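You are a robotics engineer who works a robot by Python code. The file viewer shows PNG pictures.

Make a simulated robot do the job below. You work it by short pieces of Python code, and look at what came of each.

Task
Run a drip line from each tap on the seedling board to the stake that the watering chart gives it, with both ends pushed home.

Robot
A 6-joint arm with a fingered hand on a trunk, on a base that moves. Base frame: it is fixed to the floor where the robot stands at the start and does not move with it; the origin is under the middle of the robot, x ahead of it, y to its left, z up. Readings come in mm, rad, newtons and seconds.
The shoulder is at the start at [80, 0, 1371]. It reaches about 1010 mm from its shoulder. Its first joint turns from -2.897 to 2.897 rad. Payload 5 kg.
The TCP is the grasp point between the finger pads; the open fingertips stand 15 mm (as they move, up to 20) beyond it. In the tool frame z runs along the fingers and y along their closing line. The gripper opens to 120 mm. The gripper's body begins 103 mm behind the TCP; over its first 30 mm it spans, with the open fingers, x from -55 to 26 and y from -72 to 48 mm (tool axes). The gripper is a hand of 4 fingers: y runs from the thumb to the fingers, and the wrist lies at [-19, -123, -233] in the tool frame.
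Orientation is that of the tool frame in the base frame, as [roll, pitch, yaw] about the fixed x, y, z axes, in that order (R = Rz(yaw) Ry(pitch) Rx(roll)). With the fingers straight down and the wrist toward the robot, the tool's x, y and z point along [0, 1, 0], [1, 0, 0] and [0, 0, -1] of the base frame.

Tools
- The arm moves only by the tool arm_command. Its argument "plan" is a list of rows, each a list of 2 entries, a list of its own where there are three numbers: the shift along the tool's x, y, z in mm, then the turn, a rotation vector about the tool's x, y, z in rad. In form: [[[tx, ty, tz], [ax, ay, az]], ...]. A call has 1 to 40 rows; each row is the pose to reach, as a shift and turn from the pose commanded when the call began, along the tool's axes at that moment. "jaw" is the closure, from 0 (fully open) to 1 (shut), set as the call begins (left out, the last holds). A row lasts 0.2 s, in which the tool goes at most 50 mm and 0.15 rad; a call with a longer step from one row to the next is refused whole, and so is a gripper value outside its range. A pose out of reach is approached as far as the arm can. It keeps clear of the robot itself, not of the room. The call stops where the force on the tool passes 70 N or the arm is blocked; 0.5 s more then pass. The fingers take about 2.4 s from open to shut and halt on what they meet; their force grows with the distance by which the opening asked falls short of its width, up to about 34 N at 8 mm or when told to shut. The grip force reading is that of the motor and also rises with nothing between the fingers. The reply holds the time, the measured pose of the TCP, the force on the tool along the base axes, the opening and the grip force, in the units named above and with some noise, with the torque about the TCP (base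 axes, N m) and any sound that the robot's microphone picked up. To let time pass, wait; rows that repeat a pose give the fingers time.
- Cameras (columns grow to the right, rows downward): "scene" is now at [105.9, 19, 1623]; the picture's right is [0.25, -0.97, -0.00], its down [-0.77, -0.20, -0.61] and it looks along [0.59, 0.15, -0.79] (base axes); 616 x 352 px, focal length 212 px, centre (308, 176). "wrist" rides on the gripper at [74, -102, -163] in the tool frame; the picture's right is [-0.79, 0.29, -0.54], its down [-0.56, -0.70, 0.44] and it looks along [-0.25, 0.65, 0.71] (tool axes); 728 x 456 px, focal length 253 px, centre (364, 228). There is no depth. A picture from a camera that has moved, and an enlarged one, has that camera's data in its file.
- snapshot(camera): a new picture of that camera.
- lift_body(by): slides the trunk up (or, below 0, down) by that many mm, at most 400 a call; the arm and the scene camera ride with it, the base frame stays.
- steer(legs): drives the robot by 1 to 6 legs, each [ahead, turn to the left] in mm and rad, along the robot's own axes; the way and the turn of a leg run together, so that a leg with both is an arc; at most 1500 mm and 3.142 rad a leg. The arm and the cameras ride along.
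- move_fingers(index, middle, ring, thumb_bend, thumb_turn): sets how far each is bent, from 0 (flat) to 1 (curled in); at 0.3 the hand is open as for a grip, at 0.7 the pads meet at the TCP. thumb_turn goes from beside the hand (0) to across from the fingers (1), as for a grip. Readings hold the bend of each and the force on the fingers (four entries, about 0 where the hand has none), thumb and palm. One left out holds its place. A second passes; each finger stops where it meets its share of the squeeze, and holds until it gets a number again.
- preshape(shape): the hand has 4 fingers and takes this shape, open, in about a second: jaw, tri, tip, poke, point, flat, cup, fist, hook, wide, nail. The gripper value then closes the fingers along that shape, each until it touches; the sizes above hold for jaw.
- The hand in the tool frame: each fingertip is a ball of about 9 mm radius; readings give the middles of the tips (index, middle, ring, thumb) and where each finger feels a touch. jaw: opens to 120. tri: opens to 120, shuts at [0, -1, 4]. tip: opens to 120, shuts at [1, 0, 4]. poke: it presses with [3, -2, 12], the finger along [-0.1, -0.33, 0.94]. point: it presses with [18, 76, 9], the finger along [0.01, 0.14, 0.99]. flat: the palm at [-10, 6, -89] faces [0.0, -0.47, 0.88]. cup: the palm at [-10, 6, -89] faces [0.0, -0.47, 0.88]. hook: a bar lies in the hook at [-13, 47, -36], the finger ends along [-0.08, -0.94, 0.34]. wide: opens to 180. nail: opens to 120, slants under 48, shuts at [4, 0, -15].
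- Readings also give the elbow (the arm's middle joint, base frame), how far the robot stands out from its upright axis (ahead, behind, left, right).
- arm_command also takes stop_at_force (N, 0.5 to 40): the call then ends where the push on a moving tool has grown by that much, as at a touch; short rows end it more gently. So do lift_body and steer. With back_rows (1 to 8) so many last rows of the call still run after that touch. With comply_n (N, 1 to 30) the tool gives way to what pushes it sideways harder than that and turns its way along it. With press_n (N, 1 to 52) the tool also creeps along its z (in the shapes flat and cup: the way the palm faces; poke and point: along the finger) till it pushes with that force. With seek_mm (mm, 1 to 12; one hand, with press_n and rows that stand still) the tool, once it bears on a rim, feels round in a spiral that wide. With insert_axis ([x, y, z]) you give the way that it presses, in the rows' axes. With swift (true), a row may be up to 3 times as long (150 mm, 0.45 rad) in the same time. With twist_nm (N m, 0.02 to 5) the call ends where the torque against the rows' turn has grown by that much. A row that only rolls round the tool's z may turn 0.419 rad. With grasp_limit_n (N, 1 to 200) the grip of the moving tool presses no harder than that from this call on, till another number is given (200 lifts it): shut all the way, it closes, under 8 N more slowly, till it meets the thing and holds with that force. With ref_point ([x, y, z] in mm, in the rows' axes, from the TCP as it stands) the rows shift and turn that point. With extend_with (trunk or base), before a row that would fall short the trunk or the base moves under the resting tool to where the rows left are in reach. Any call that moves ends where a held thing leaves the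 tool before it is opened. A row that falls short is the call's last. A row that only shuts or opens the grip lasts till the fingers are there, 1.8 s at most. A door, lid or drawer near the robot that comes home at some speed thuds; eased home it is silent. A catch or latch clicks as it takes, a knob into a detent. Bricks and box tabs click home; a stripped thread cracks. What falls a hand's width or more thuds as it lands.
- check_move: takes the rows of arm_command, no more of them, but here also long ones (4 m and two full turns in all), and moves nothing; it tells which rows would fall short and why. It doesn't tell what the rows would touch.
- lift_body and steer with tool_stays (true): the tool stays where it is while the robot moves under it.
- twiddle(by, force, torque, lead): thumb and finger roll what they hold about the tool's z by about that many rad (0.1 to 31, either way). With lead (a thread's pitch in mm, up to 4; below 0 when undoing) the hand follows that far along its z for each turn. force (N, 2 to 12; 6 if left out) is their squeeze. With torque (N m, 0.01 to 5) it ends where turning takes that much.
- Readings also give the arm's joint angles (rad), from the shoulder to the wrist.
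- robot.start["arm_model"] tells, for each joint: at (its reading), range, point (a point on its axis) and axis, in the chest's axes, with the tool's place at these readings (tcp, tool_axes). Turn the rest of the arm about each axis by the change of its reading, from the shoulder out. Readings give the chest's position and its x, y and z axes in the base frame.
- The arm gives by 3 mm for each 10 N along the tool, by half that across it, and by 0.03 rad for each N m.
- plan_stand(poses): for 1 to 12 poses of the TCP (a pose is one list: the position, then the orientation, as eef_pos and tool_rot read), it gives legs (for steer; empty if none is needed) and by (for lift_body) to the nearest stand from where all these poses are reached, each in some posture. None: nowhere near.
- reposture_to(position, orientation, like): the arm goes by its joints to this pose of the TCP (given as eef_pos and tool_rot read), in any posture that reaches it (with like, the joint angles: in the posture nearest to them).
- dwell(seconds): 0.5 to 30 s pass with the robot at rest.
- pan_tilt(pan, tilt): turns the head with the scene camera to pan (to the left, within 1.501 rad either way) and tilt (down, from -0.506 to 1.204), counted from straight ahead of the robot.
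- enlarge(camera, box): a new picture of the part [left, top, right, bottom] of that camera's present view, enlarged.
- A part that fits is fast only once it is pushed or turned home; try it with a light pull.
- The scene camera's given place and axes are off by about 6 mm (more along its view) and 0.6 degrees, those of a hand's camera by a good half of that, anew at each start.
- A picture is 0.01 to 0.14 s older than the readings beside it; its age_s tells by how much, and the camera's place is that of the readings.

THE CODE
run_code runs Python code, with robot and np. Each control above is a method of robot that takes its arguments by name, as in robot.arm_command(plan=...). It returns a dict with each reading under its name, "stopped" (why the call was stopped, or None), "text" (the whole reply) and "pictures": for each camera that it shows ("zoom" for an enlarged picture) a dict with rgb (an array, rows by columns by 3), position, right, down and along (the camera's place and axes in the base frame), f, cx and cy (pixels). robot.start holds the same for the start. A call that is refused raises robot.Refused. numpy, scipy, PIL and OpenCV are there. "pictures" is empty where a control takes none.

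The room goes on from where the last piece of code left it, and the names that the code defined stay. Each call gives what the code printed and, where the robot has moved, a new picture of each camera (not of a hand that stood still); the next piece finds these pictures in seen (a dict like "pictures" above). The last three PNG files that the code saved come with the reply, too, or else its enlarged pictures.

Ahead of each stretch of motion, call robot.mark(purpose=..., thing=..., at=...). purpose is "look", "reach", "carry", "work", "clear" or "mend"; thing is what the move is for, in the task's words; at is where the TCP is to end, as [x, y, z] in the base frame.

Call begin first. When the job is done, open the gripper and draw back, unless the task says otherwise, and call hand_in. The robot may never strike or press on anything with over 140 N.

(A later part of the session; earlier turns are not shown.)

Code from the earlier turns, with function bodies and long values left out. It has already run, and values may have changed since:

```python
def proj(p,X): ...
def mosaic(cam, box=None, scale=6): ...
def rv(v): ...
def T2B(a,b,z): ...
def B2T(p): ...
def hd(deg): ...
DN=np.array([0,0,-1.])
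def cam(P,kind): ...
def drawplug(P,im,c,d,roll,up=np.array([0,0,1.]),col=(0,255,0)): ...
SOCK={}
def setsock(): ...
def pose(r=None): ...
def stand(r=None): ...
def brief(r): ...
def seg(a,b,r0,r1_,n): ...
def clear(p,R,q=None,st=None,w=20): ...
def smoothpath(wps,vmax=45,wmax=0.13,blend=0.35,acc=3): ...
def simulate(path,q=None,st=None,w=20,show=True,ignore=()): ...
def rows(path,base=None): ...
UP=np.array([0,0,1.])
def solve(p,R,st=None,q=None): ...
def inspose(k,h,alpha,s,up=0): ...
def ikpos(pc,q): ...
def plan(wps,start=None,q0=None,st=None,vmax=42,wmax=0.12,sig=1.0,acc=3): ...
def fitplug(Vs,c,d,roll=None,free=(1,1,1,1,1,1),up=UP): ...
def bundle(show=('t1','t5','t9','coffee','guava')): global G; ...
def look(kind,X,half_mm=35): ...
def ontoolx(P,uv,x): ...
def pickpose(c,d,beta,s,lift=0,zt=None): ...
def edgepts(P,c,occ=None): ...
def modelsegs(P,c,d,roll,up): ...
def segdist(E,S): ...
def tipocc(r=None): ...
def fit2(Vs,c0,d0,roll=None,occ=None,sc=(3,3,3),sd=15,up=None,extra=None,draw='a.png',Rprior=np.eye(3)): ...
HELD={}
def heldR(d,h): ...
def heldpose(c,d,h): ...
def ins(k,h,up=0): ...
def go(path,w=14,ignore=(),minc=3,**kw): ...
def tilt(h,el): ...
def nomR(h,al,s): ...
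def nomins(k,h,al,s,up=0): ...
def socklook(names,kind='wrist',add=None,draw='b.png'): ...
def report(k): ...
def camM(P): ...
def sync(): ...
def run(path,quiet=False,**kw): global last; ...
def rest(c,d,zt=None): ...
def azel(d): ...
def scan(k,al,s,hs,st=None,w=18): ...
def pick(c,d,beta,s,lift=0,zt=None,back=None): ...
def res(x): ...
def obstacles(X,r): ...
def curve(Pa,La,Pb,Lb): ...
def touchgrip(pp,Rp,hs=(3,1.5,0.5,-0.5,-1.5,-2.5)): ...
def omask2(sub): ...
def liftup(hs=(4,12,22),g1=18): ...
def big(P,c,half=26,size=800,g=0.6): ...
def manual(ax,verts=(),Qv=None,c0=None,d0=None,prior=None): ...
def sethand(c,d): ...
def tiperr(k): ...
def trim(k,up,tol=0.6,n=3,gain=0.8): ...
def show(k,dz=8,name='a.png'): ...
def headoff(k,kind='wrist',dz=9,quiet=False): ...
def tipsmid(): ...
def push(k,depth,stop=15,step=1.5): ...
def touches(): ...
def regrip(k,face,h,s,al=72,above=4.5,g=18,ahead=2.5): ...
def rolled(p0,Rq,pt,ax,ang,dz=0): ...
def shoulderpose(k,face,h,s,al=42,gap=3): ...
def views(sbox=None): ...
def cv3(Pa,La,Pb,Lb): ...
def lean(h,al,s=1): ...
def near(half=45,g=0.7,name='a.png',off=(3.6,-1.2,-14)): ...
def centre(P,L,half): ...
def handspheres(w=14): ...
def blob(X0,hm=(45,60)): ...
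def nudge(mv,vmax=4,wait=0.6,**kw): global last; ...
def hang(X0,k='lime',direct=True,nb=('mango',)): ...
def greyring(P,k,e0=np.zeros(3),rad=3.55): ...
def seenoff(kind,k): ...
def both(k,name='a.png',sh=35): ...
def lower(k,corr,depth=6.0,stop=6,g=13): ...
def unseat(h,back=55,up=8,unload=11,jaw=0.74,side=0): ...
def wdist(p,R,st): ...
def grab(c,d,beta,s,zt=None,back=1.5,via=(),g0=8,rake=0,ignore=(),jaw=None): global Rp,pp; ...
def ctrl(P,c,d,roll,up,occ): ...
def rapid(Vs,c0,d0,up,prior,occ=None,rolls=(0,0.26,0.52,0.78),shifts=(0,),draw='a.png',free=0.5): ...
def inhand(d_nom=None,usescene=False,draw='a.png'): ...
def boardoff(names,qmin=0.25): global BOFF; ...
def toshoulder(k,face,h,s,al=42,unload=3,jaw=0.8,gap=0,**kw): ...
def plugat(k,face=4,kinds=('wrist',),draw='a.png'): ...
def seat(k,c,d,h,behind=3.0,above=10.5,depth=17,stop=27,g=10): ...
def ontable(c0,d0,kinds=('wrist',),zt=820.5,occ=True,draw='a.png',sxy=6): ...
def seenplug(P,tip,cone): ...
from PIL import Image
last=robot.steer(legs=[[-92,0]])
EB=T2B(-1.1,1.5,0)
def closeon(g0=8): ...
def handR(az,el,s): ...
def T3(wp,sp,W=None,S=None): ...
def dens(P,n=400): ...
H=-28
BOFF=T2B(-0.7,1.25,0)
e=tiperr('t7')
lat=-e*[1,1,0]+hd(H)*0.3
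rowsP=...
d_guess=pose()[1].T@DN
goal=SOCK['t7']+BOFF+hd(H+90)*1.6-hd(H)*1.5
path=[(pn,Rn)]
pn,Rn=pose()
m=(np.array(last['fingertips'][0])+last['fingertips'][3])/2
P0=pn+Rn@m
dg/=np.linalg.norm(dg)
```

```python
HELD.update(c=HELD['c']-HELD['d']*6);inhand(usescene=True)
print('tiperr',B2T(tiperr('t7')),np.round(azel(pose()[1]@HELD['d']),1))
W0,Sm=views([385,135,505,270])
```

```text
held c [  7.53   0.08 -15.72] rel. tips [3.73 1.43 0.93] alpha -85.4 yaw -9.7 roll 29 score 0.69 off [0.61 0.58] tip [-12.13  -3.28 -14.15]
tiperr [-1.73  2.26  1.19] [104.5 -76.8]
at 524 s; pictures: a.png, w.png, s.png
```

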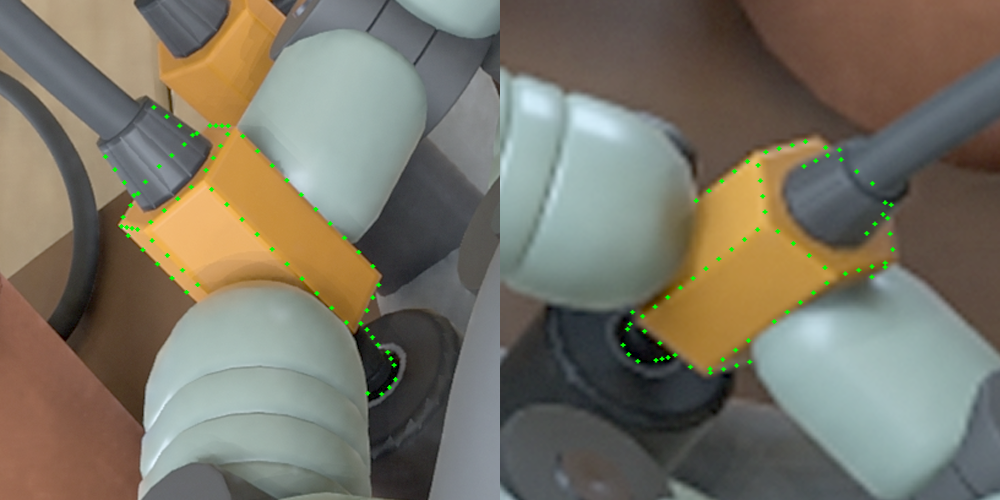

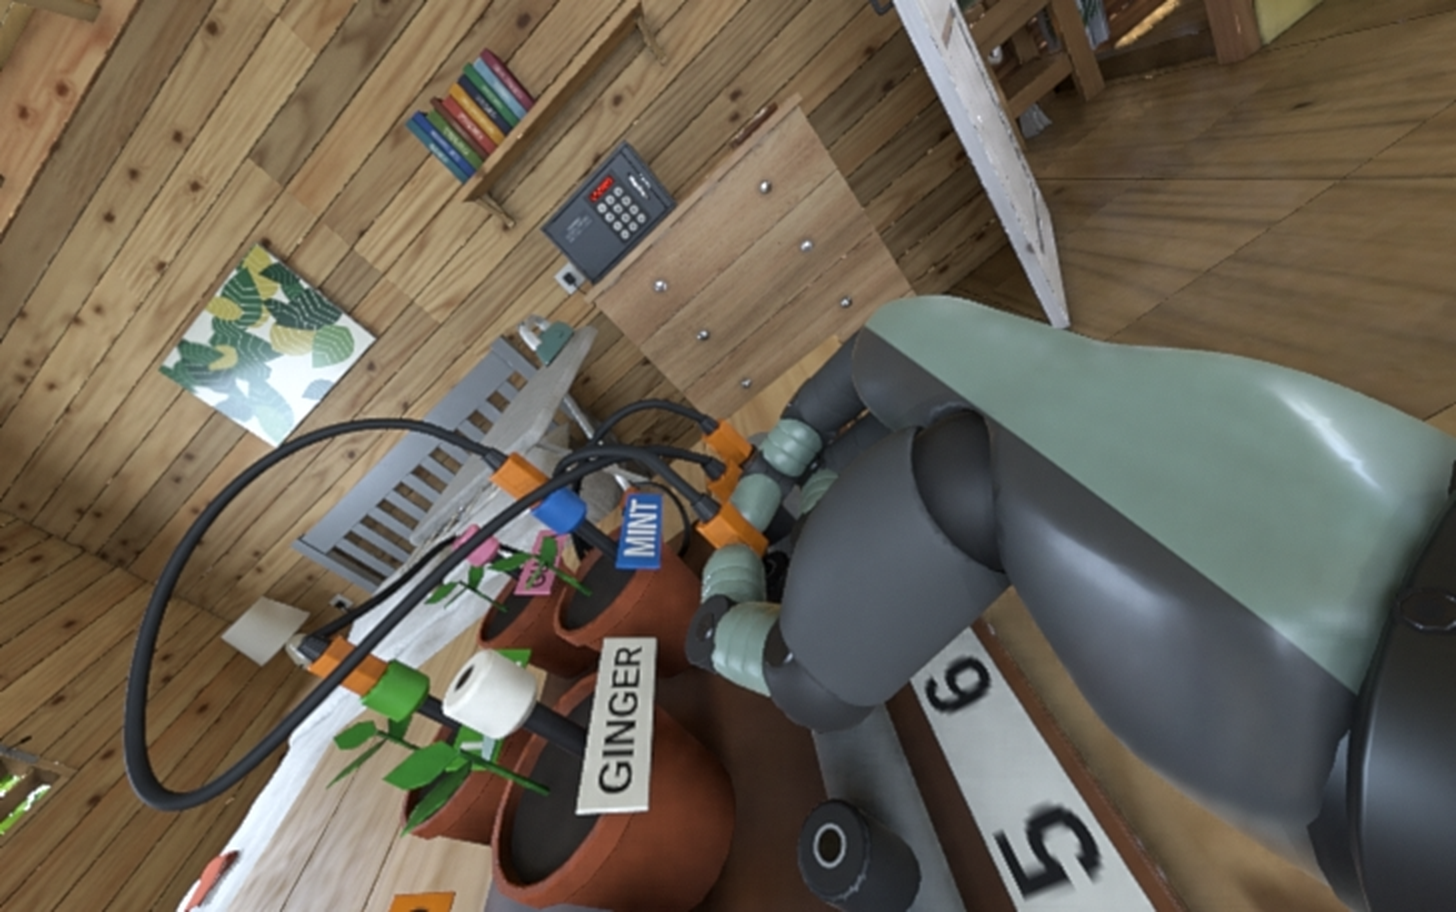

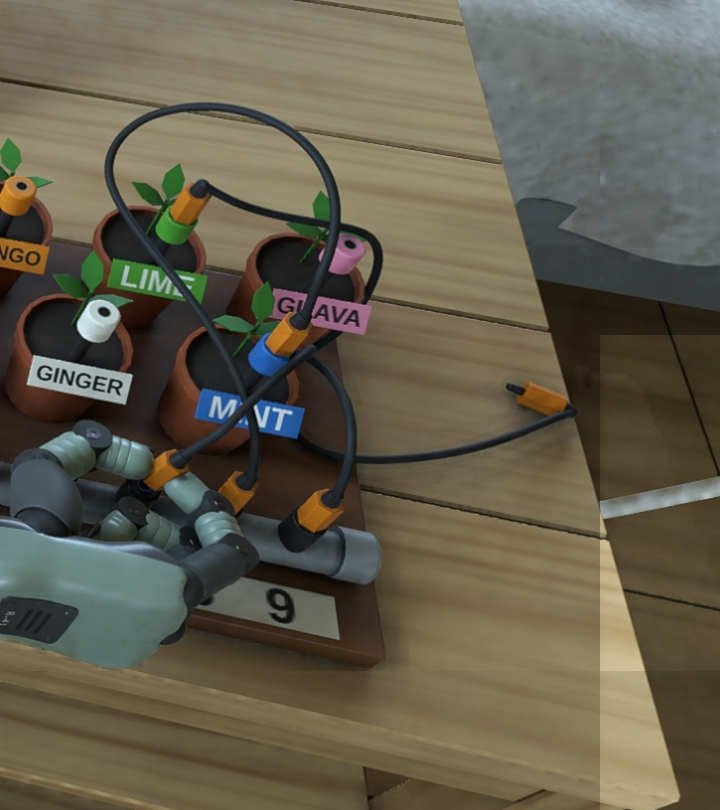

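```python
pn,Rn=pose();mv=T2B(1.8,-1.2,0)
run([(pn,Rn),(pn+[0,0,1.2],Rn),(pn+[0,0,2.2]+mv*0.4,Rn),(pn+[0,0,2.4]+mv,Rn),(pn+[0,0,2.4]+mv,Rn)],jaw=1.0,grasp_limit_n=32)
HELD['d']=HELD['d']*[1,0.5,1];HELD['d']/=np.linalg.norm(HELD['d'])
inhand(usescene=True)
print('tiperr',B2T(tiperr('t7')),np.round(azel(pose()[1]@HELD['d']),1))
```

```text
t 525.3 T [ 581.19 -691.29  894.3 ] F [0.5, -0.8, -0.1] Tq [0.02, 0.0, -0.03] w 5.1 gf 14.1 ff [13.6, 0.0, 0.1, 0.2, 12.9, 0.0] tips [4.9, 11.1, -15.3] [3.4, -13.5, -17.4] q [0.094, -0.175, 0.0, 1.991, -1.229, -1.126, 2.618] stop: None
   > touch: [[5.0, 7.3, -14.1], -, -, [3.4, -5.9, -16.9]]
   > joints allow a turn about the tool's z of: [1.222, -1.222]
   miss [-0.68  0.26 -0.02] [-0.12  0.03  0.07]
held c [  7.35   0.31 -15.93] rel. tips [3.2  1.51 0.42] alpha -87.6 yaw -5.2 roll 23 score 0.68 off [0.88 0.42] tip [-12.55  -1.49 -15.1 ]
tiperr [-2.39  0.2   3.38] [127.5 -77.6]
at 528 s; pictures: scene, wrist, a.png
```

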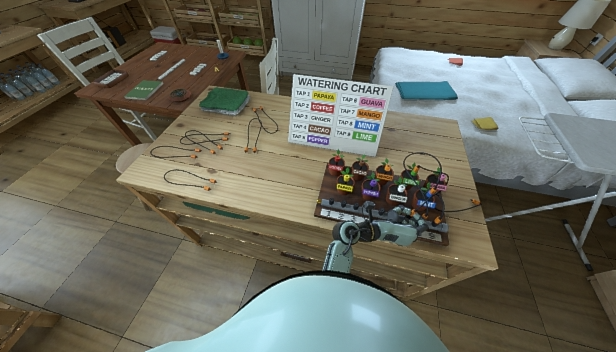

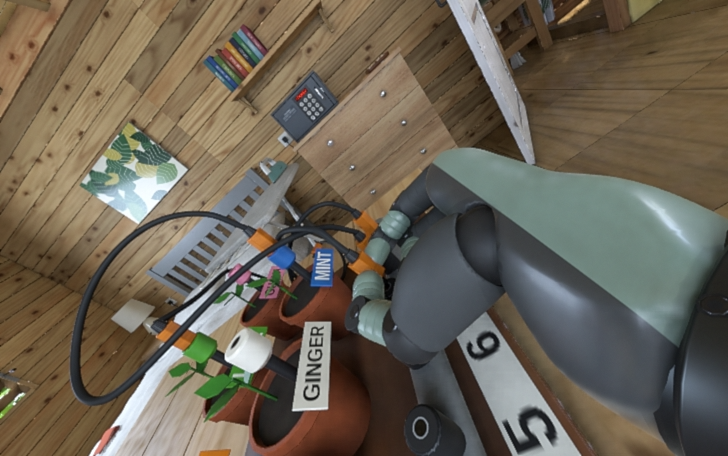

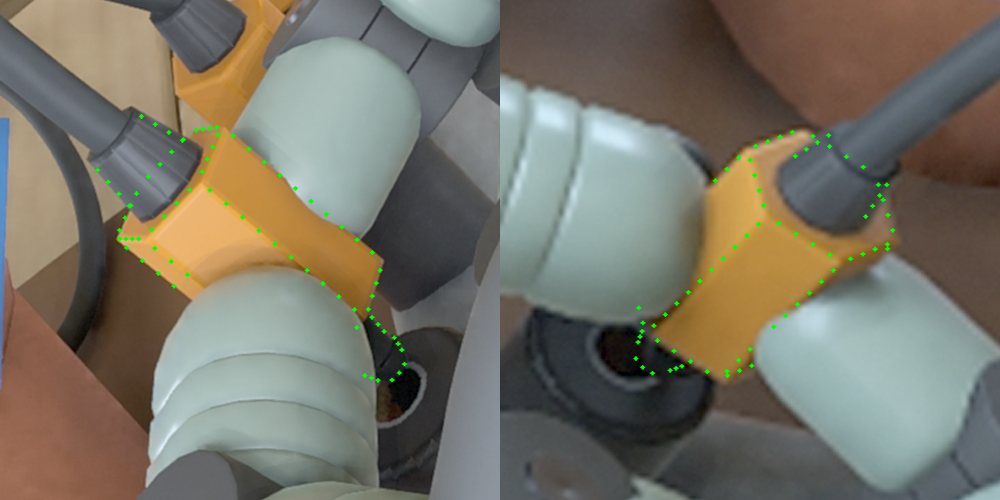

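```python
def relboth(k,kinds=('wrist','scene'),refit=True):
    """tip relative to the hole, each camera against its own sight of the ring"""
    p,R=pose();c=p+R@HELD['c'];d=R@HELD['d'];tip=c+20*d;Vs=HELD['Vs'];A=[];b=[]
    for i,P in enumerate(Vs):
        e,fr,rr=greyring(P,k,BOFF if i==0 else EB)
        hole=SOCK[k]+e;s=P['f']/((tip-P['position'])@P['along'])
        ut=proj(P,tip)+(HELD.get('off',np.zeros(2))*s if i else 0);uh=proj(P,hole)
        J=np.stack([(proj(P,hole+x)-uh)/s for x in np.eye(3)],1)
        print('  cam',i,'ring',B2T(e),round(fr,2),round(rr,2));A.append(J);b.append((ut-uh)/s)
    x=np.linalg.lstsq(np.vstack(A),np.r_[tuple(b)],rcond=None)[0];print('  tip-hole',B2T(x),'resid',np.vstack(A)@x-np.r_[tuple(b)]);return x
HELD['off']=np.array([0.88,0.42])
x=relboth('t7')
pn,Rn=pose();tip=HELD['c']+20*HELD['d']
for pit,rol in ((0,0),(5,2),(7,3)):
    R=rv(hd(H)*np.radians(-rol))@rv(hd(H+90)*np.radians(-pit))@Rn;p=SOCK['t7']+BOFF-[0,0,4.5]-R@tip
    print(pit,rol,np.round(azel(R@HELD['d'])),[(a,round(b,1)) for a,b in sorted(clear(p,R,None,stand(),14).items(),key=lambda t:t[1])[:4]])
```

```text
cam 0 ring [-0.84  0.86  0.  ] 0.76 3.17
  cam 1 ring [-1.    1.69  0.  ] 0.25 3.27
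  tip-hole [-1.22 -1.82  1.46] resid [-0.04  0.   -0.01  0.03]
0 0 [128. -78.] [('t7', np.float64(1.8)), ('t6', np.float64(2.0)), ('pipe', np.float64(7.3)), ('t8', np.float64(11.2))]
5 2 [126. -83.] [('t6', np.float64(-1.1)), ('t7', np.float64(2.1)), ('pipe', np.float64(6.3)), ('t5', np.float64(7.4))]
7 3 [126. -85.] [('t6', np.float64(-2.6)), ('t7', np.float64(2.0)), ('t5', np.float64(5.7)), ('pipe', np.float64(5.9))]
at 528 s; pictures: none, as the robot has not moved
```

```python
pn,Rn=pose();tipw=pn+Rn@tip;path=[]
for f,dz in ((0.25,-0.3),(0.65,-0.4),(0.95,0),(1,0.6),(1,1.6),(1,2.8),(1,4),(1,5.2),(1,6.4),(1,7.6),(1,8.8),(1,10),(1,11),(1,11)):
    R=rv(hd(H)*np.radians(-1.5*f))@rv(hd(H+90)*np.radians(-5*f))@Rn;path.append((tipw-x*[1,1,0]*f-[0,0,dz]-R@tip,R))
run(path,stop_at_force=9,grasp_limit_n=30)
def inhand2():
    import io,contextlib
    s=io.StringIO()
    with contextlib.redirect_stdout(s): inhand(usescene=True)
    t=s.getvalue();print(t.strip());o=t.split('off [')[1].split(']')[0].split();HELD['off']=np.array([float(v) for v in o])
inhand2();print('tiperr',B2T(tiperr('t7')),np.round(azel(pose()[1]@HELD['d']),1))
```

```text
t 531.7 T [ 581.43 -688.33  891.23] F [1.7, -0.3, 2.9] Tq [0.02, 0.05, -0.04] w 4.5 gf 30.1 ff [31.3, 0.1, 0.1, 0.0, 28.7, 0.0] tips [4.7, 9.8, -15.2] [4.6, -13.1, -17.4] q [0.082, -0.183, 0.0, 1.925, -1.347, -1.082, 2.773] stop: stopped in row 13: the force on the tool changed by as much as was asked; the commanded pose now lies on the row's line, as far along as the tool got
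   > touch: [[3.9, 6.2, -13.4], -, -, [2.8, -6.0, -17.1]]
   > joints allow a turn about the tool's z of: [1.047, -1.222]
   > stopped in row 13: the force on the tool changed by as much as was asked; the commanded pose now lies on the row's line, as far along as the tool got
   miss [-0.38  0.53  6.39] [0.53 0.14 0.32]
held c [  8.4    0.1  -16.64] rel. tips [ 3.75  1.75 -0.34] alpha -89.9 yaw -5.0 roll 25 score 0.63 off [ 0.94 -0.14] tip [-11.52  -1.66 -16.6 ]
tiperr [-2.66  3.34  0.08] [127.6 -80.4]
at 534 s; pictures: scene, wrist, a.png
```

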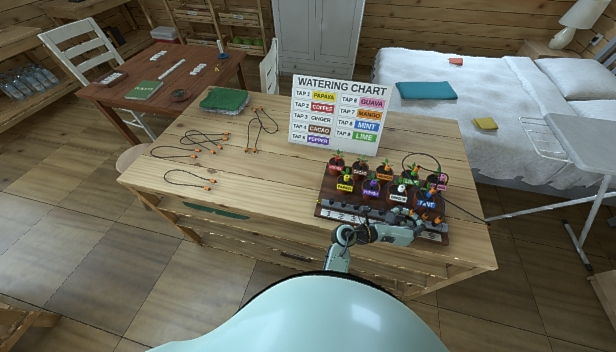

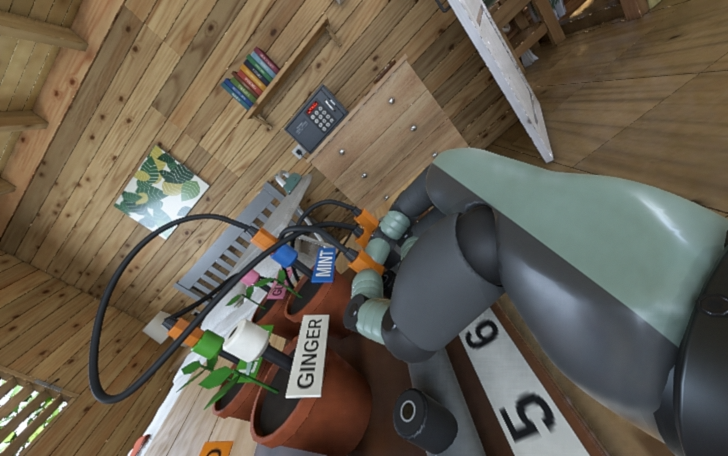

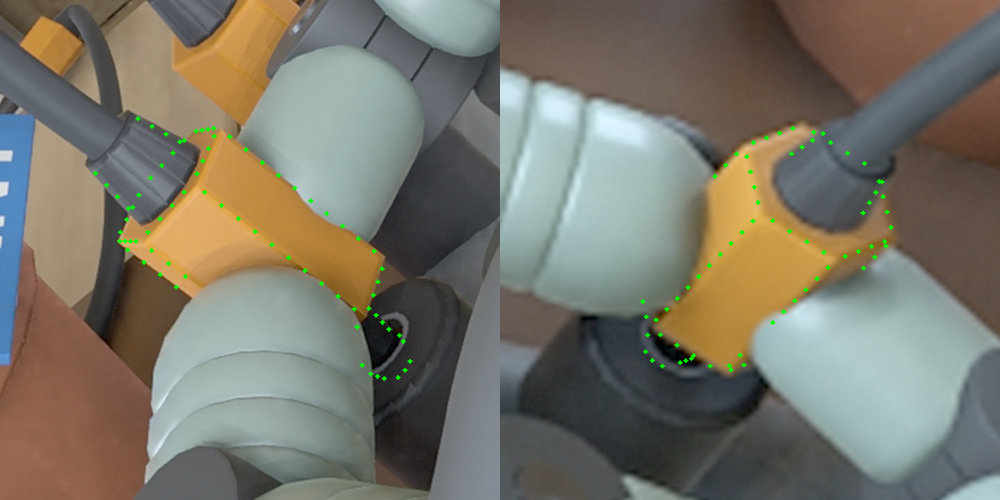

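```python
Za=cam(mosaic('scene',[400,165,520,265],6),'scene');Image.fromarray(Za['rgb']).resize((1200,1000),Image.LANCZOS).save('s.png')
Zb=cam(mosaic('wrist',[280,180,420,300],6),'wrist');Image.fromarray(Zb['rgb']).resize((1120,960),Image.LANCZOS).save('w.png')
x=relboth('t7')
```

```text
cam 0 ring [-1.37 -0.82  0.  ] 0.6 3.21
  cam 1 ring [-1.03  1.55  0.  ] 0.17 3.16
  tip-hole [-0.04  0.95 -2.98] resid [ 0.02 -0.01  0.   -0.02]
at 536 s; pictures: s.png, w.png
```

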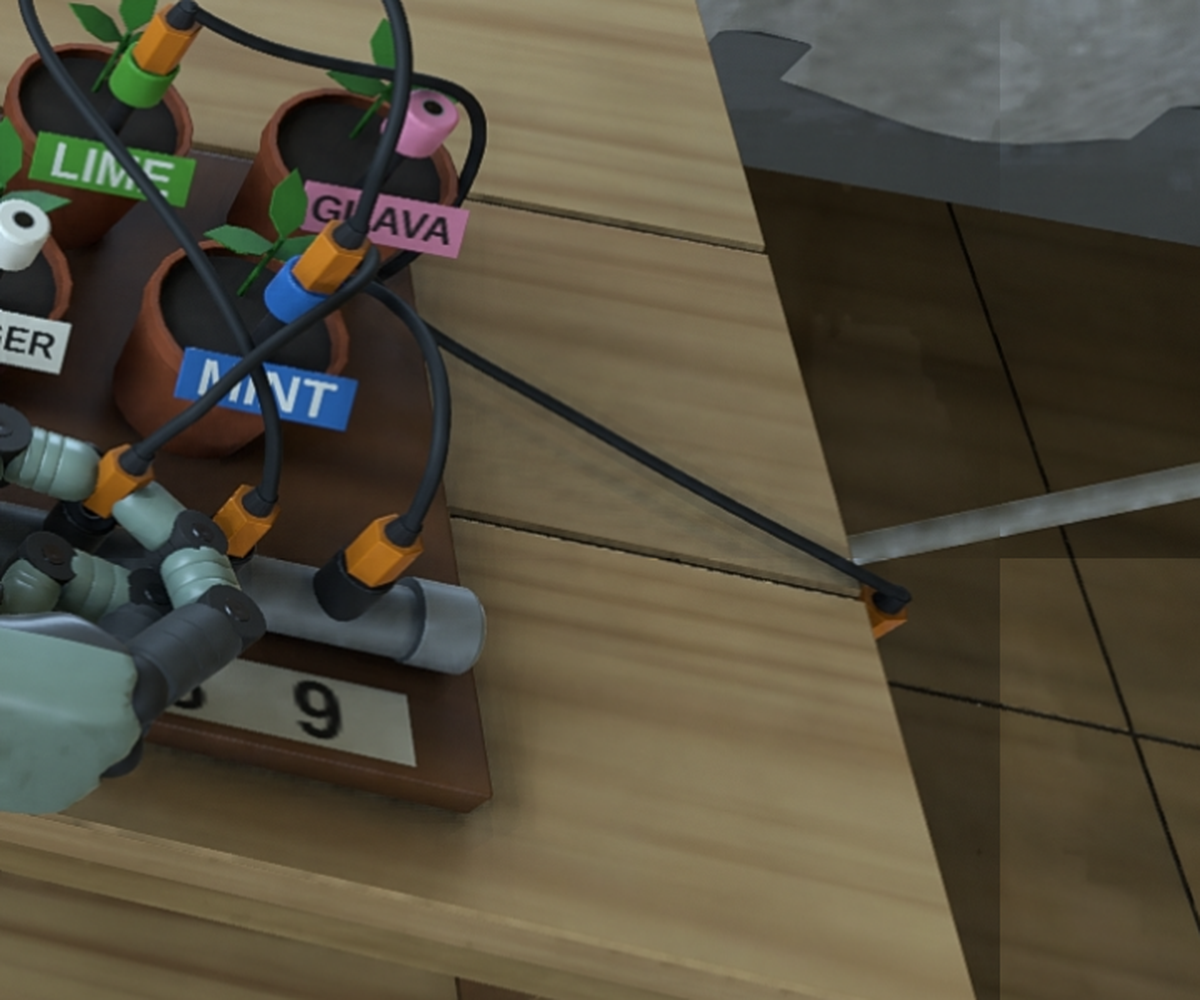

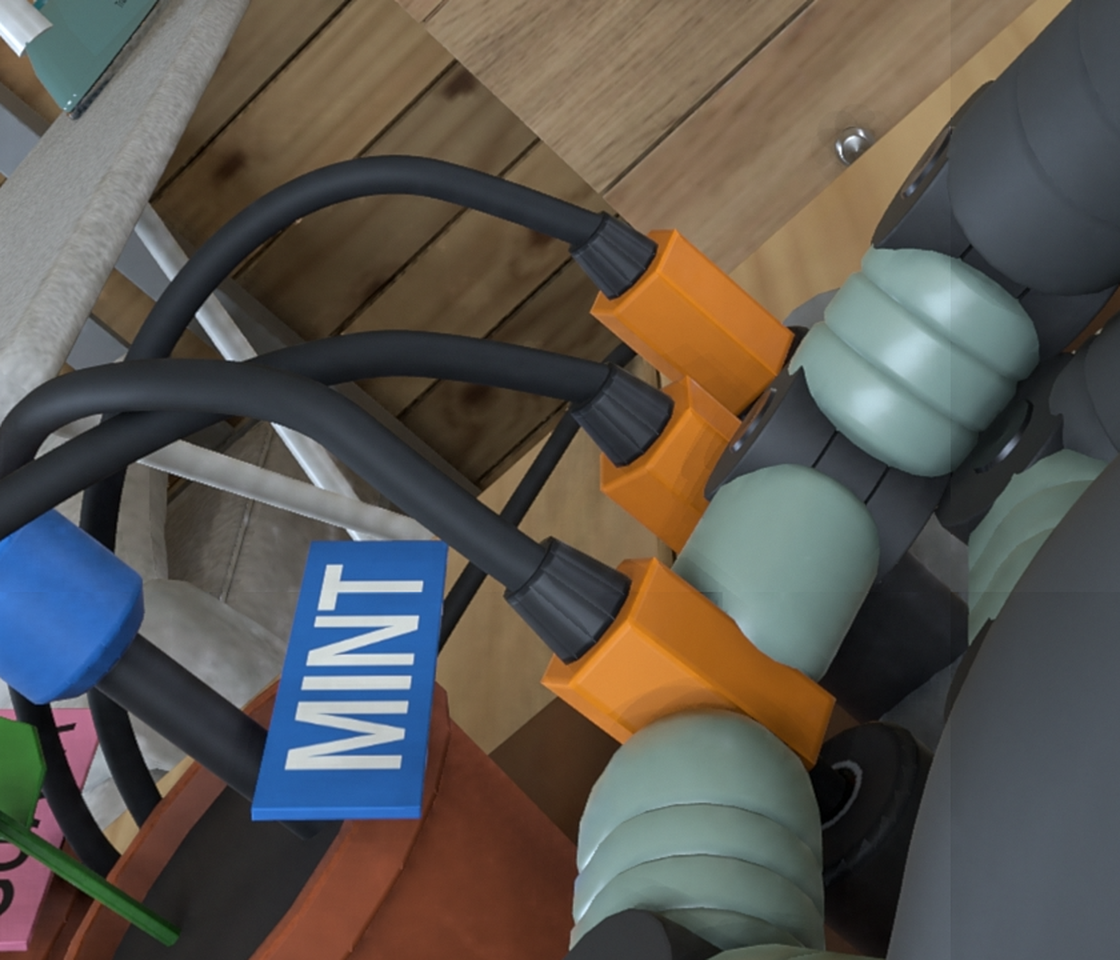

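```python
pn,Rn=pose();mv=hd(135)*2.3
run([(pn+mv*f-[0,0,dz],Rn) for f,dz in ((0.3,0.3),(0.7,0.8),(1,1.6),(1,2.6),(1,3.6),(1,4.6),(1,5.6),(1,6.4),(1,6.4))],stop_at_force=10,grasp_limit_n=22)
inhand2();print('tiperr',B2T(tiperr('t7')),np.round(azel(pose()[1]@HELD['d']),1));x=relboth('t7')
```

```text
t 538.2 T [ 581.58 -687.3   890.24] F [3.2, -1.7, 2.6] Tq [0.13, 0.05, -0.01] w 4.6 gf 22.1 ff [26.0, 0.0, 0.0, 0.0, 23.4, 0.0] tips [5.7, 10.1, -15.1] [4.6, -13.1, -17.4] q [0.08, -0.185, 0.0, 1.927, -1.346, -1.084, 2.775] stop: stopped in row 7: the force on the tool changed by as much as was asked; the commanded pose now lies on the row's line, as far along as the tool got
   > touch: [[4.1, 5.7, -12.4], -, -, [4.1, -7.1, -16.0]]
   > joints allow a turn about the tool's z of: [1.047, -1.222]
   > stopped in row 7: the force on the tool changed by as much as was asked; the commanded pose now lies on the row's line, as far along as the tool got
   miss [ 1.77 -0.6   5.41] [ 0.08  0.01 -0.01]
held c [  8.51   0.05 -16.21] rel. tips [3.36 1.55 0.04] alpha -90.9 yaw -4.8 roll 26 score 0.55 off [1.02 0.43] tip [-11.42  -1.62 -16.52]
tiperr [-2.44  4.31 -0.81] [130.9 -79.5]
  cam 0 ring [-0.56 -0.19  0.  ] 0.56 3.22
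  cam 1 ring [-0.46 -1.48  0.  ] 0.18 3.15
  tip-hole [-2.84  6.06 -0.78] resid [ 0.1  -0.02  0.02 -0.09]
at 538 s; pictures: scene, wrist, a.png
```

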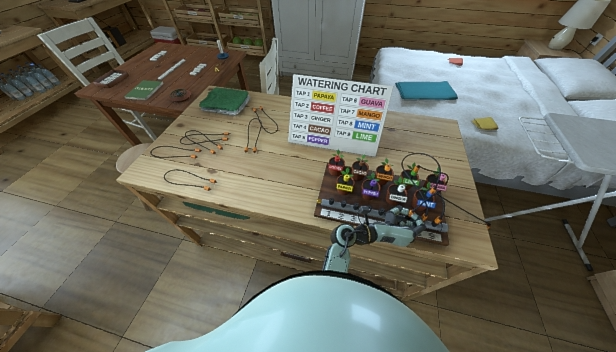

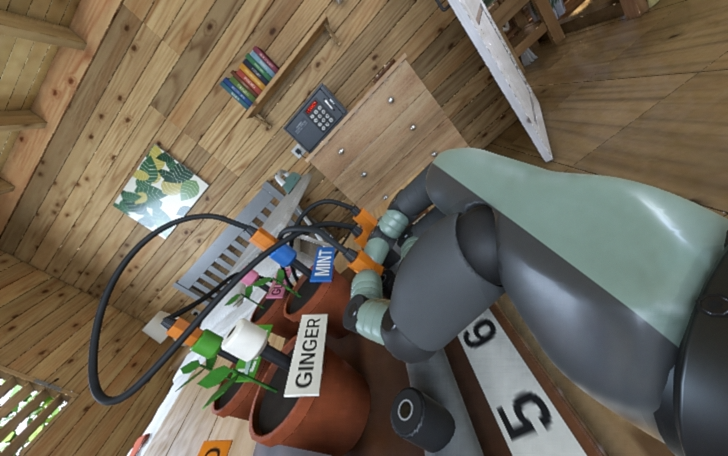

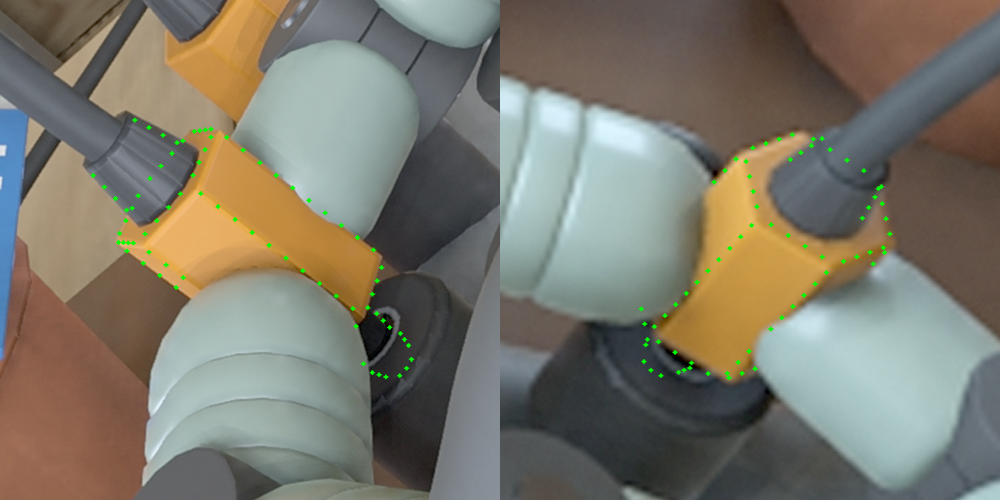

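```python
X=SOCK['t7']+[0,0,6]
Qa=big(look('wrist',X,20),X,16,700,0.4);Qb=big(look('scene',X,30),X,20,700,0.45)
Image.fromarray(np.hstack([Qa['show'],Qb['show']])).save('a.png')
pn,Rn=pose();print(B2T(tipsmid()-SOCK['t7']-BOFF));touches()
print([(a,round(b,1)) for a,b in sorted(clear(pn,Rn,None,stand(),14).items(),key=lambda t:t[1])[:4]])
for al in (42,50,58):
    p,R=shoulderpose('t7',5,H,-1,al=al,gap=0);print(al,solve(p,R),[(a,round(b,1)) for a,b in sorted(clear(p,R,None,stand(),24).items(),key=lambda t:t[1])[:4]])
```

```text
[ 0.13  3.14 15.52]
   touch offsets [-1.6 -4.4  2.7] [-0.5  6.   1.4]
[('t6', np.float64(2.1)), ('t7', np.float64(3.8)), ('pipe', np.float64(7.8)), ('t5', np.float64(8.1))]
42 [ 0.13  0.08  0.    2.14 -0.88 -1.73  1.84] [('t8', np.float64(13.9)), ('pot ginger', np.float64(17.4)), ('t7', np.float64(25.0)), ('t6', np.float64(29.0))]
50 [ 0.11  0.01  0.    2.15 -0.92 -1.6   1.99] [('t8', np.float64(13.9)), ('pot ginger', np.float64(17.4)), ('t7', np.float64(24.9)), ('t6', np.float64(28.8))]
58 [ 0.09 -0.05  0.    2.13 -0.98 -1.47  2.15] [('t8', np.float64(13.8)), ('pot ginger', np.float64(17.3)), ('t7', np.float64(25.1)), ('t6', np.float64(28.4))]
at 538 s; pictures: a.png
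```

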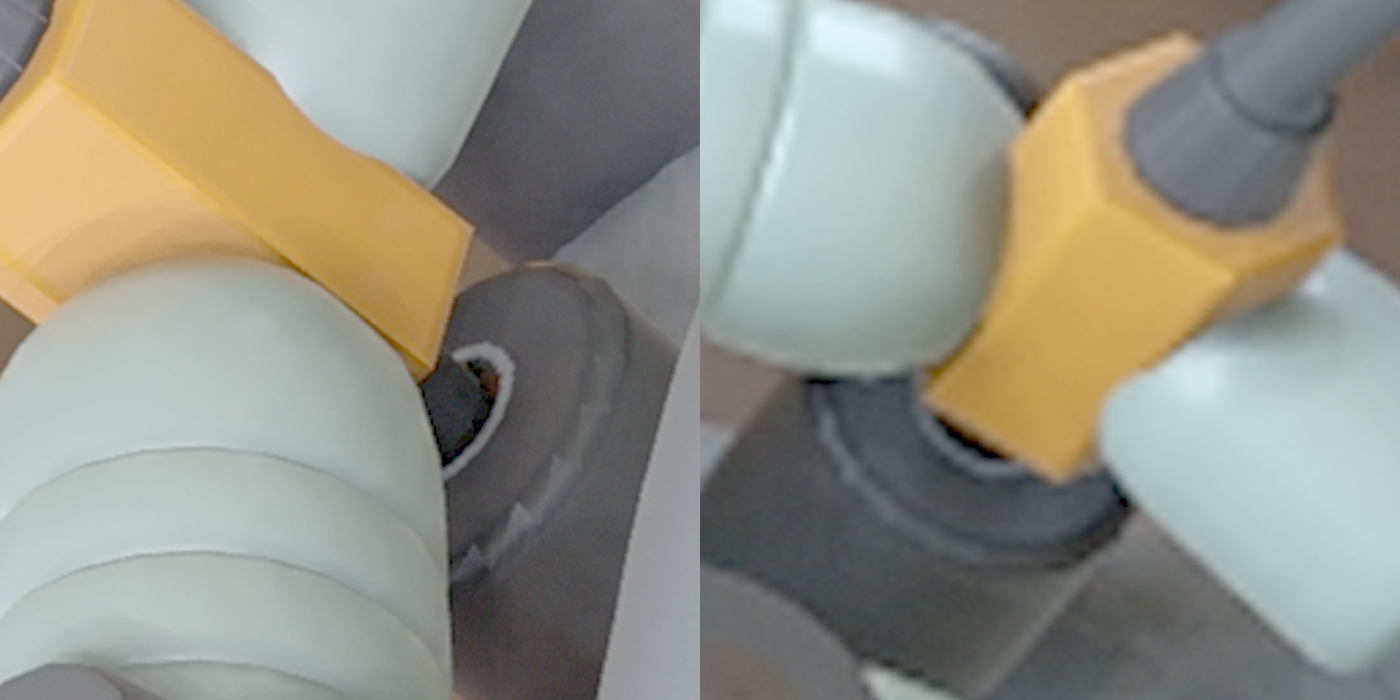

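```python
pn,Rn=pose();mv=T2B(0.2,-1.2,0)
run([(pn+mv*f-[0,0,dz],Rn) for f,dz in ((0.5,0.3),(1,1.2),(1,2.4),(1,3.6),(1,4.8),(1,6),(1,7.2),(1,8.4),(1,8.4))],stop_at_force=14,grasp_limit_n=30)
print(B2T(tipsmid()-SOCK['t7']-BOFF))
inhand2();print('tiperr',B2T(tiperr('t7')),np.round(azel(pose()[1]@HELD['d']),1))
Qa=big(look('wrist',X,20),X,16,700,0.4);Qb=big(look('scene',X,30),X,20,700,0.45)
Image.fromarray(np.hstack([Qa['show'],Qb['show']])).save('b.png')
```

```text
t 540.6 T [ 582.75 -688.35  890.84] F [-0.4, -1.4, 3.9] Tq [0.09, 0.07, -0.03] w 4.6 gf 30.4 ff [32.7, 0.1, 0.0, 0.0, 31.2, 0.0] tips [4.7, 9.9, -15.3] [4.2, -11.6, -17.2] q [0.082, -0.185, 0.0, 1.925, -1.344, -1.08, 2.779] stop: stopped in row 9: the force on the tool changed by as much as was asked; the commanded pose now lies on the row's line, as far along as the tool got
   > touch: [[4.5, 5.9, -13.0], -, -, [4.3, -5.4, -16.3]]
   > joints allow a turn about the tool's z of: [1.047, -1.222]
   > stopped in row 9: the force on the tool changed by as much as was asked; the commanded pose now lies on the row's line, as far along as the tool got
   miss [0.97 0.15 9.01] [ 0.22 -0.07  0.03]
[ 0.88  1.53 15.44]
held c [  8.4    0.42 -16.4 ] rel. tips [ 3.95  1.27 -0.15] alpha -89.9 yaw -5.7 roll 25 score 0.61 off [0.46 1.14] tip [-11.5   -1.57 -16.35]
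tiperr [-1.14  3.16 -0.32] [122.4 -80. ]
at 541 s; pictures: scene, wrist, a.png, b.png
```

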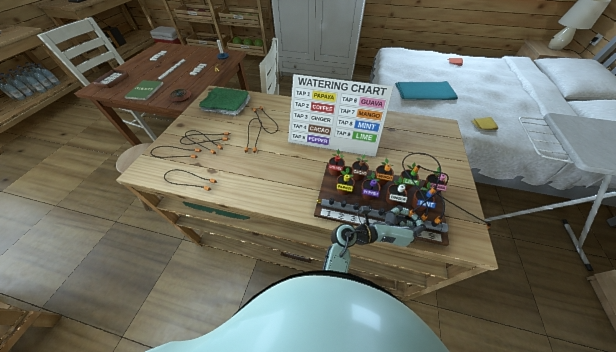

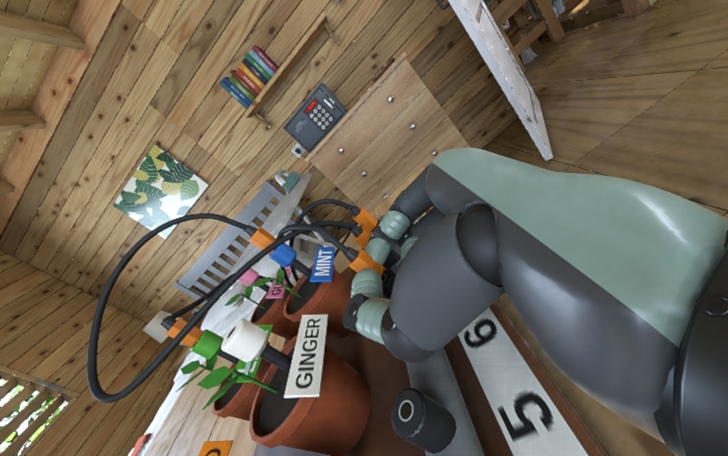

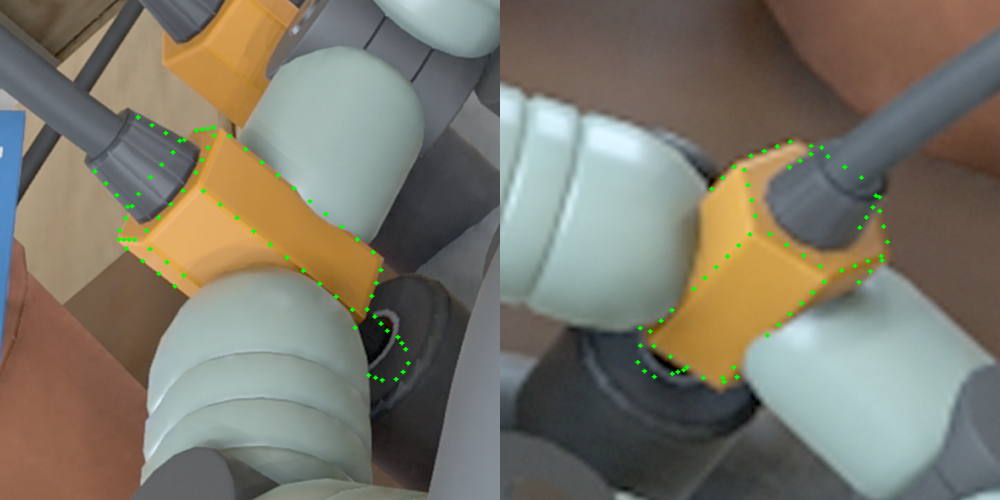

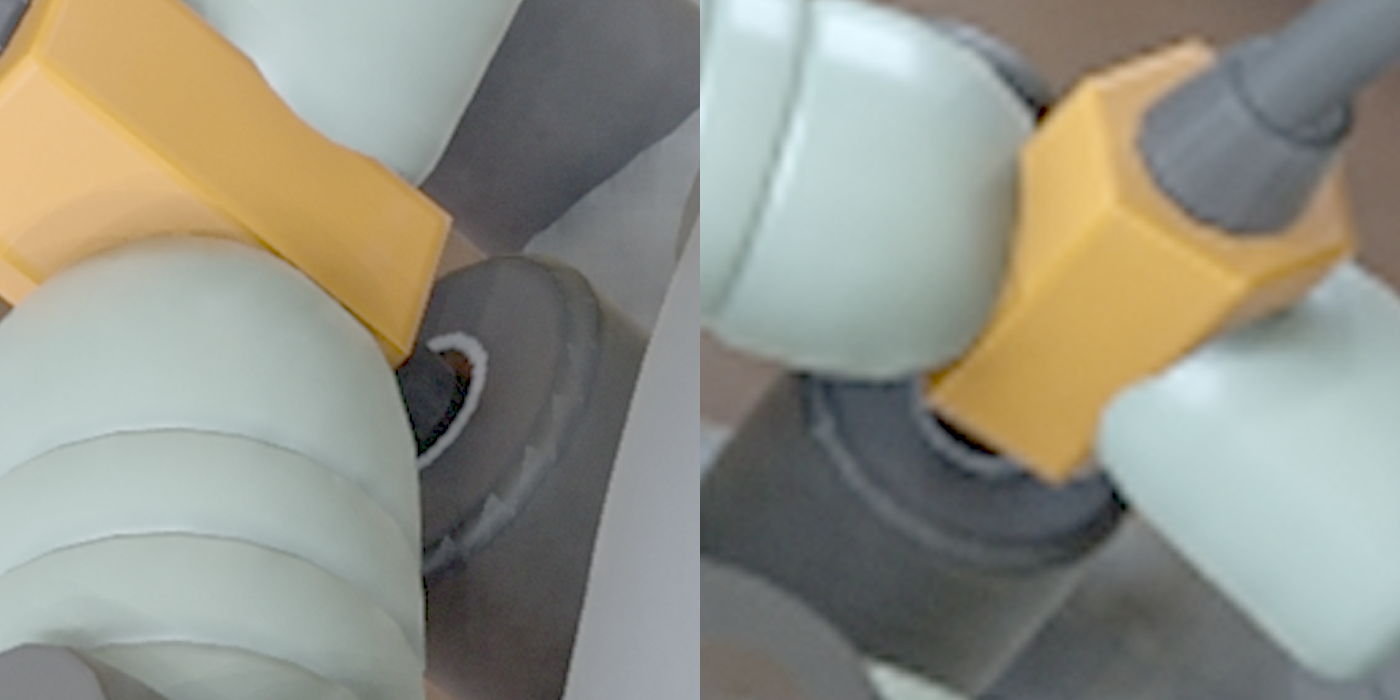

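```python
def relboth(k,fixscene=True):
    p,R=pose();c=p+R@HELD['c'];d=R@HELD['d'];Vs=HELD['Vs'];A=[];b=[]
    for i,P in enumerate(Vs):
        e,fr,rr=(EB,1,0) if (i and fixscene) else greyring(P,k,BOFF if i==0 else EB)
        hole=SOCK[k]+e;s=P['f']/((c-P['position'])@P['along']);face=c+11*d
        ut=proj(P,face)+(HELD.get('off',np.zeros(2))*s if i else 0);uh=proj(P,hole+[0,0,5])
        J=np.stack([(proj(P,hole+[0,0,5]+x)-uh)/s for x in np.eye(3)],1)
        if i==0: print('  ring',B2T(e),round(fr,2),round(rr,2))
        A.append(J);b.append((ut-uh)/s)
    x=np.linalg.lstsq(np.vstack(A),np.r_[tuple(b)],rcond=None)[0]+[0,0,5];print('  face-hole',B2T(x),'tip-hole',B2T(x+9*d),'resid',np.vstack(A)@(x-[0,0,5])-np.r_[tuple(b)]);return x+9*d
x=relboth('t7')
# free fit (no fingertip prior)
p,R=pose();c0=p+R@HELD['c'];d0=R@HELD['d']
c,d,ro,sc,off=rapid(HELD['Vs'],c0,d0,R[:,2],lambda c,d:np.r_[(c-c0)/4,(d-d0)/0.4],tipocc(),rolls=(HELD['roll'],HELD['roll']+.2,HELD['roll']-.2),shifts=(-1,0,1),free=1.5)
print(B2T(c+11*d-SOCK['t7']-BOFF),np.round(azel(d),1),sc,off,R.T@(c-p))
```

```text
ring [ 0.73 -2.07  0.  ] 0.5 3.18
  face-hole [ 0.7  -0.02  5.36] tip-hole [-0.13  1.3  -3.51] resid [-0.13  0.03 -0.02  0.12]
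[-0.21  1.51  8.54] [124.9 -81.8] 0.6703889032366164 [0.61 1.35] [  8.44   0.44 -16.43]
at 541 s; pictures: a.png
```

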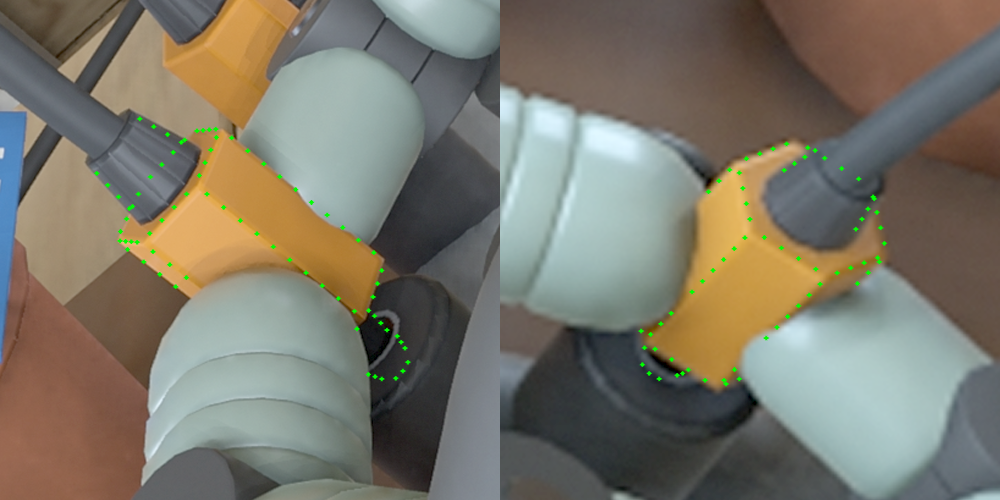

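```python
pn,Rn=pose();piv=pn+Rn@(HELD['c']+16*HELD['d']);rel=Rn.T@(piv-pn);path=[]
for f in (0.2,0.55,0.85,1,1):
    R=rv(UP*np.radians(-5*f))@rv(hd(H)*np.radians(-2*f))@rv(hd(H+90)*np.radians(-3.5*f))@Rn;path.append((piv+T2B(0,-0.5,0)*f+[0,0,0.4*f]-R@rel,R))
print([(a,round(b,1)) for a,b in sorted(clear(*path[-1],None,stand(),14).items(),key=lambda t:t[1])[:4]],solve(*path[-1]))
run(path,stop_at_force=8,grasp_limit_n=34)
print(B2T(tipsmid()-SOCK['t7']-BOFF))
pn,Rn=pose()
run([(pn,Rn)]*8,press_n=22,insert_axis=(Rn.T@DN).tolist())
print(B2T(tipsmid()-SOCK['t7']-BOFF))
Qa=big(look('wrist',X,20),X,16,700,0.4);Qb=big(look('scene',X,30),X,20,700,0.45)
Image.fromarray(np.hstack([Qa['show'],Qb['show']])).save('b.png')
```

```text
[('t6', np.float64(0.6)), ('pipe', np.float64(4.2)), ('t7', np.float64(4.5)), ('t5', np.float64(5.6))] [ 0.04 -0.14  0.    1.84 -1.47 -1.18  2.88]
t 541.7 T [ 580.82 -688.36  890.9 ] F [0.5, -0.1, 5.3] Tq [0.38, 0.21, 0.13] w 4.5 gf 33.9 ff [34.5, 0.0, 0.0, 0.0, 39.4, 0.0] tips [4.7, 9.9, -15.3] [3.7, -13.3, -16.7] q [0.042, -0.145, 0.0, 1.845, -1.459, -1.18, 2.883] stop: None
   > touch: [[4.2, 5.8, -12.5], -, -, [4.6, -6.1, -15.7]]
   > joints allow a turn about the tool's z of: [0.524, -1.396]
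   miss [-0.92  1.39 -1.42] [0.37 0.29 0.16]
[ 0.11  3.52 14.31]
t 543.5 T [ 581.09 -688.67  887.95] F [-1.0, -0.8, 21.5] Tq [0.48, 0.48, 0.03] w 5.0 gf 33.8 ff [32.6, 0.0, 0.0, 0.1, 41.3, 0.0] tips [5.6, 10.5, -15.5] [7.3, -13.1, -17.5] q [0.044, -0.141, 0.0, 1.827, -1.464, -1.18, 2.901] stop: None
   > mean force: [-0.16, -0.71, 17.4]
   > touch: [[6.1, 7.4, -15.3], -, -, [5.8, -6.0, -16.9]]
   > joints allow a turn about the tool's z of: [0.349, -1.396]
   miss [ 0.26 -0.31 -2.95] [ 0.06 -0.3  -0.12]
[-0.04  3.14 13.59]
at 544 s; pictures: scene, wrist, b.png
```

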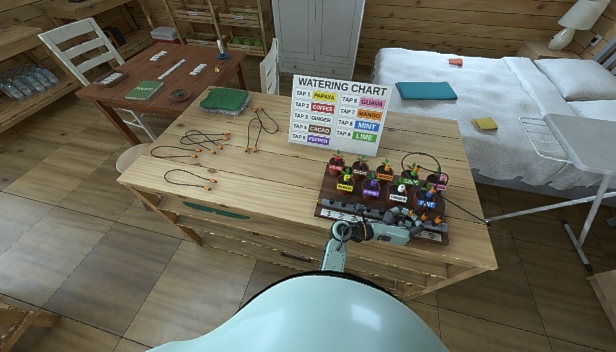

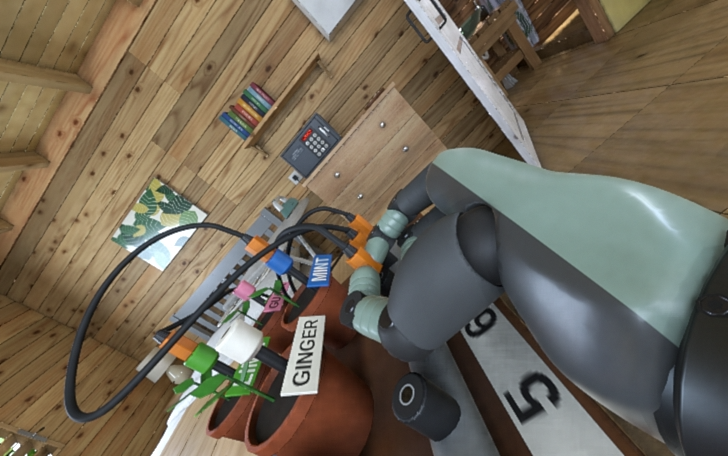

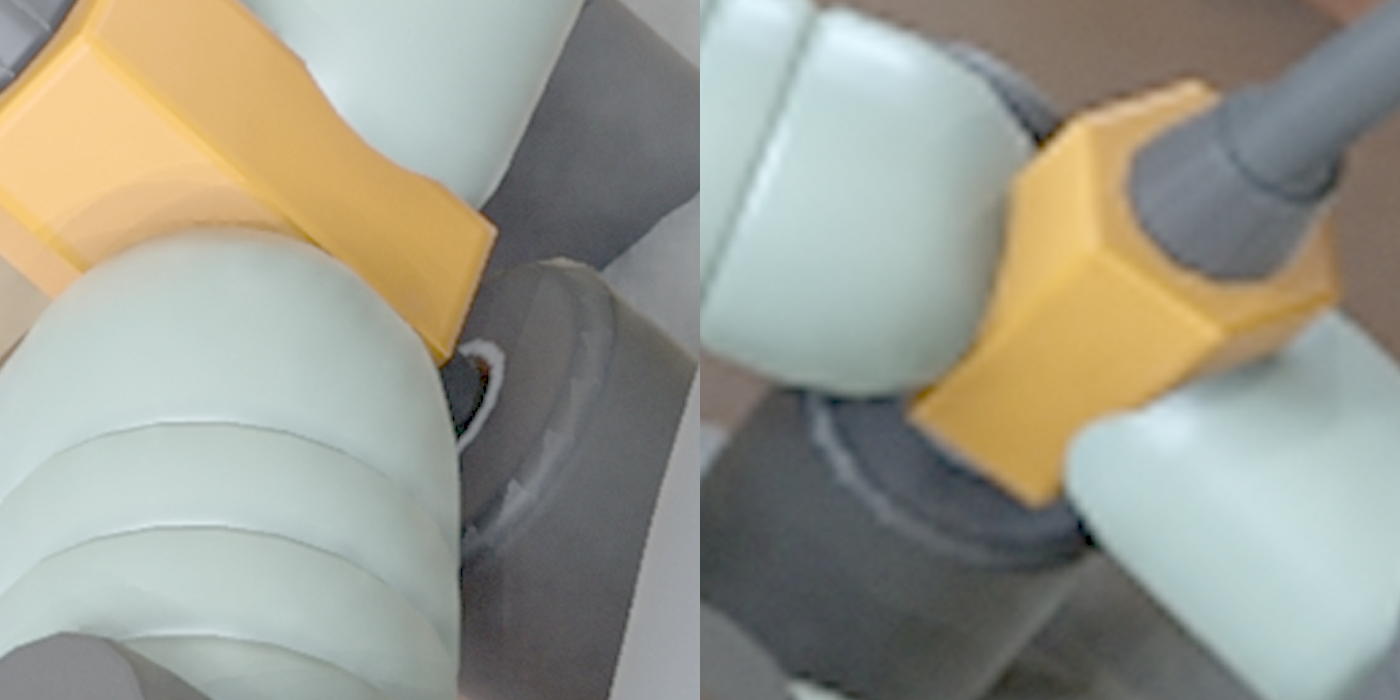

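```python
H=-31
toshoulder('t7',4.5,H,-1,al=52,unload=4,jaw=0.83)
def plugat2(k,face=4.5):
    c0=SOCK[k]+BOFF+[0,0,11+face];Vs=[look(kd,c0,28 if kd=='wrist' else 40) for kd in ('wrist','scene')]
    def prior(c,d):
        e=c+14*d-SOCK[k]-BOFF;return np.r_[e[:2]/1.5,(c-c0)[2]/3,d[:2]/0.15]
    c,d,ro,sc,off=rapid(Vs,c0,DN,hd(0),prior,tipocc(),shifts=(-3,0,2),free=1.2)
    print('   plug at',k,'face',B2T(c+11*d-SOCK[k]-BOFF),'top',B2T(c-19*d-SOCK[k]-BOFF),'score %.2f'%sc,off);return c,d
c,d=plugat('t7',6)
W0,Sm=views([400,165,520,265])
```

```text
rows 10 ikerr 0.0 margin 0.14 dq 0.12 min|j6| 1.19 wd 514 qend [ 0.09  0.02  2.12 -0.97 -1.6   2.07] [('t6', (-1, 0)), ('pipe', (4, 0)), ('t5', (4, 0)), ('pot ginger', (11, 1))]
t 547.9 T [ 575.21 -688.15  902.21] F [0.5, -0.5, 0.4] Tq [0.03, 0.01, 0.0] w 21.4 gf 0.2 ff [0.0, 0.1, 0.0, 0.0, 0.0, 0.0] tips [4.5, 20.5, -13.9] [3.5, -20.3, -17.4] q [0.087, 0.003, 0.0, 2.11, -0.984, -1.587, 2.079] stop: None
   > joints allow a turn about the tool's z of: [0.698, -1.047]
   miss [-1.02 -0.49 -4.33] [-0.93 -0.25  0.01]
tips mid [-1.79 -0.74 32.64]
   plug at t7 face [-0.41  0.13  6.31] top [-0.29 -1.4  36.27] score 0.76
at 548 s; pictures: scene, wrist, a.png, w.png, s.png
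```

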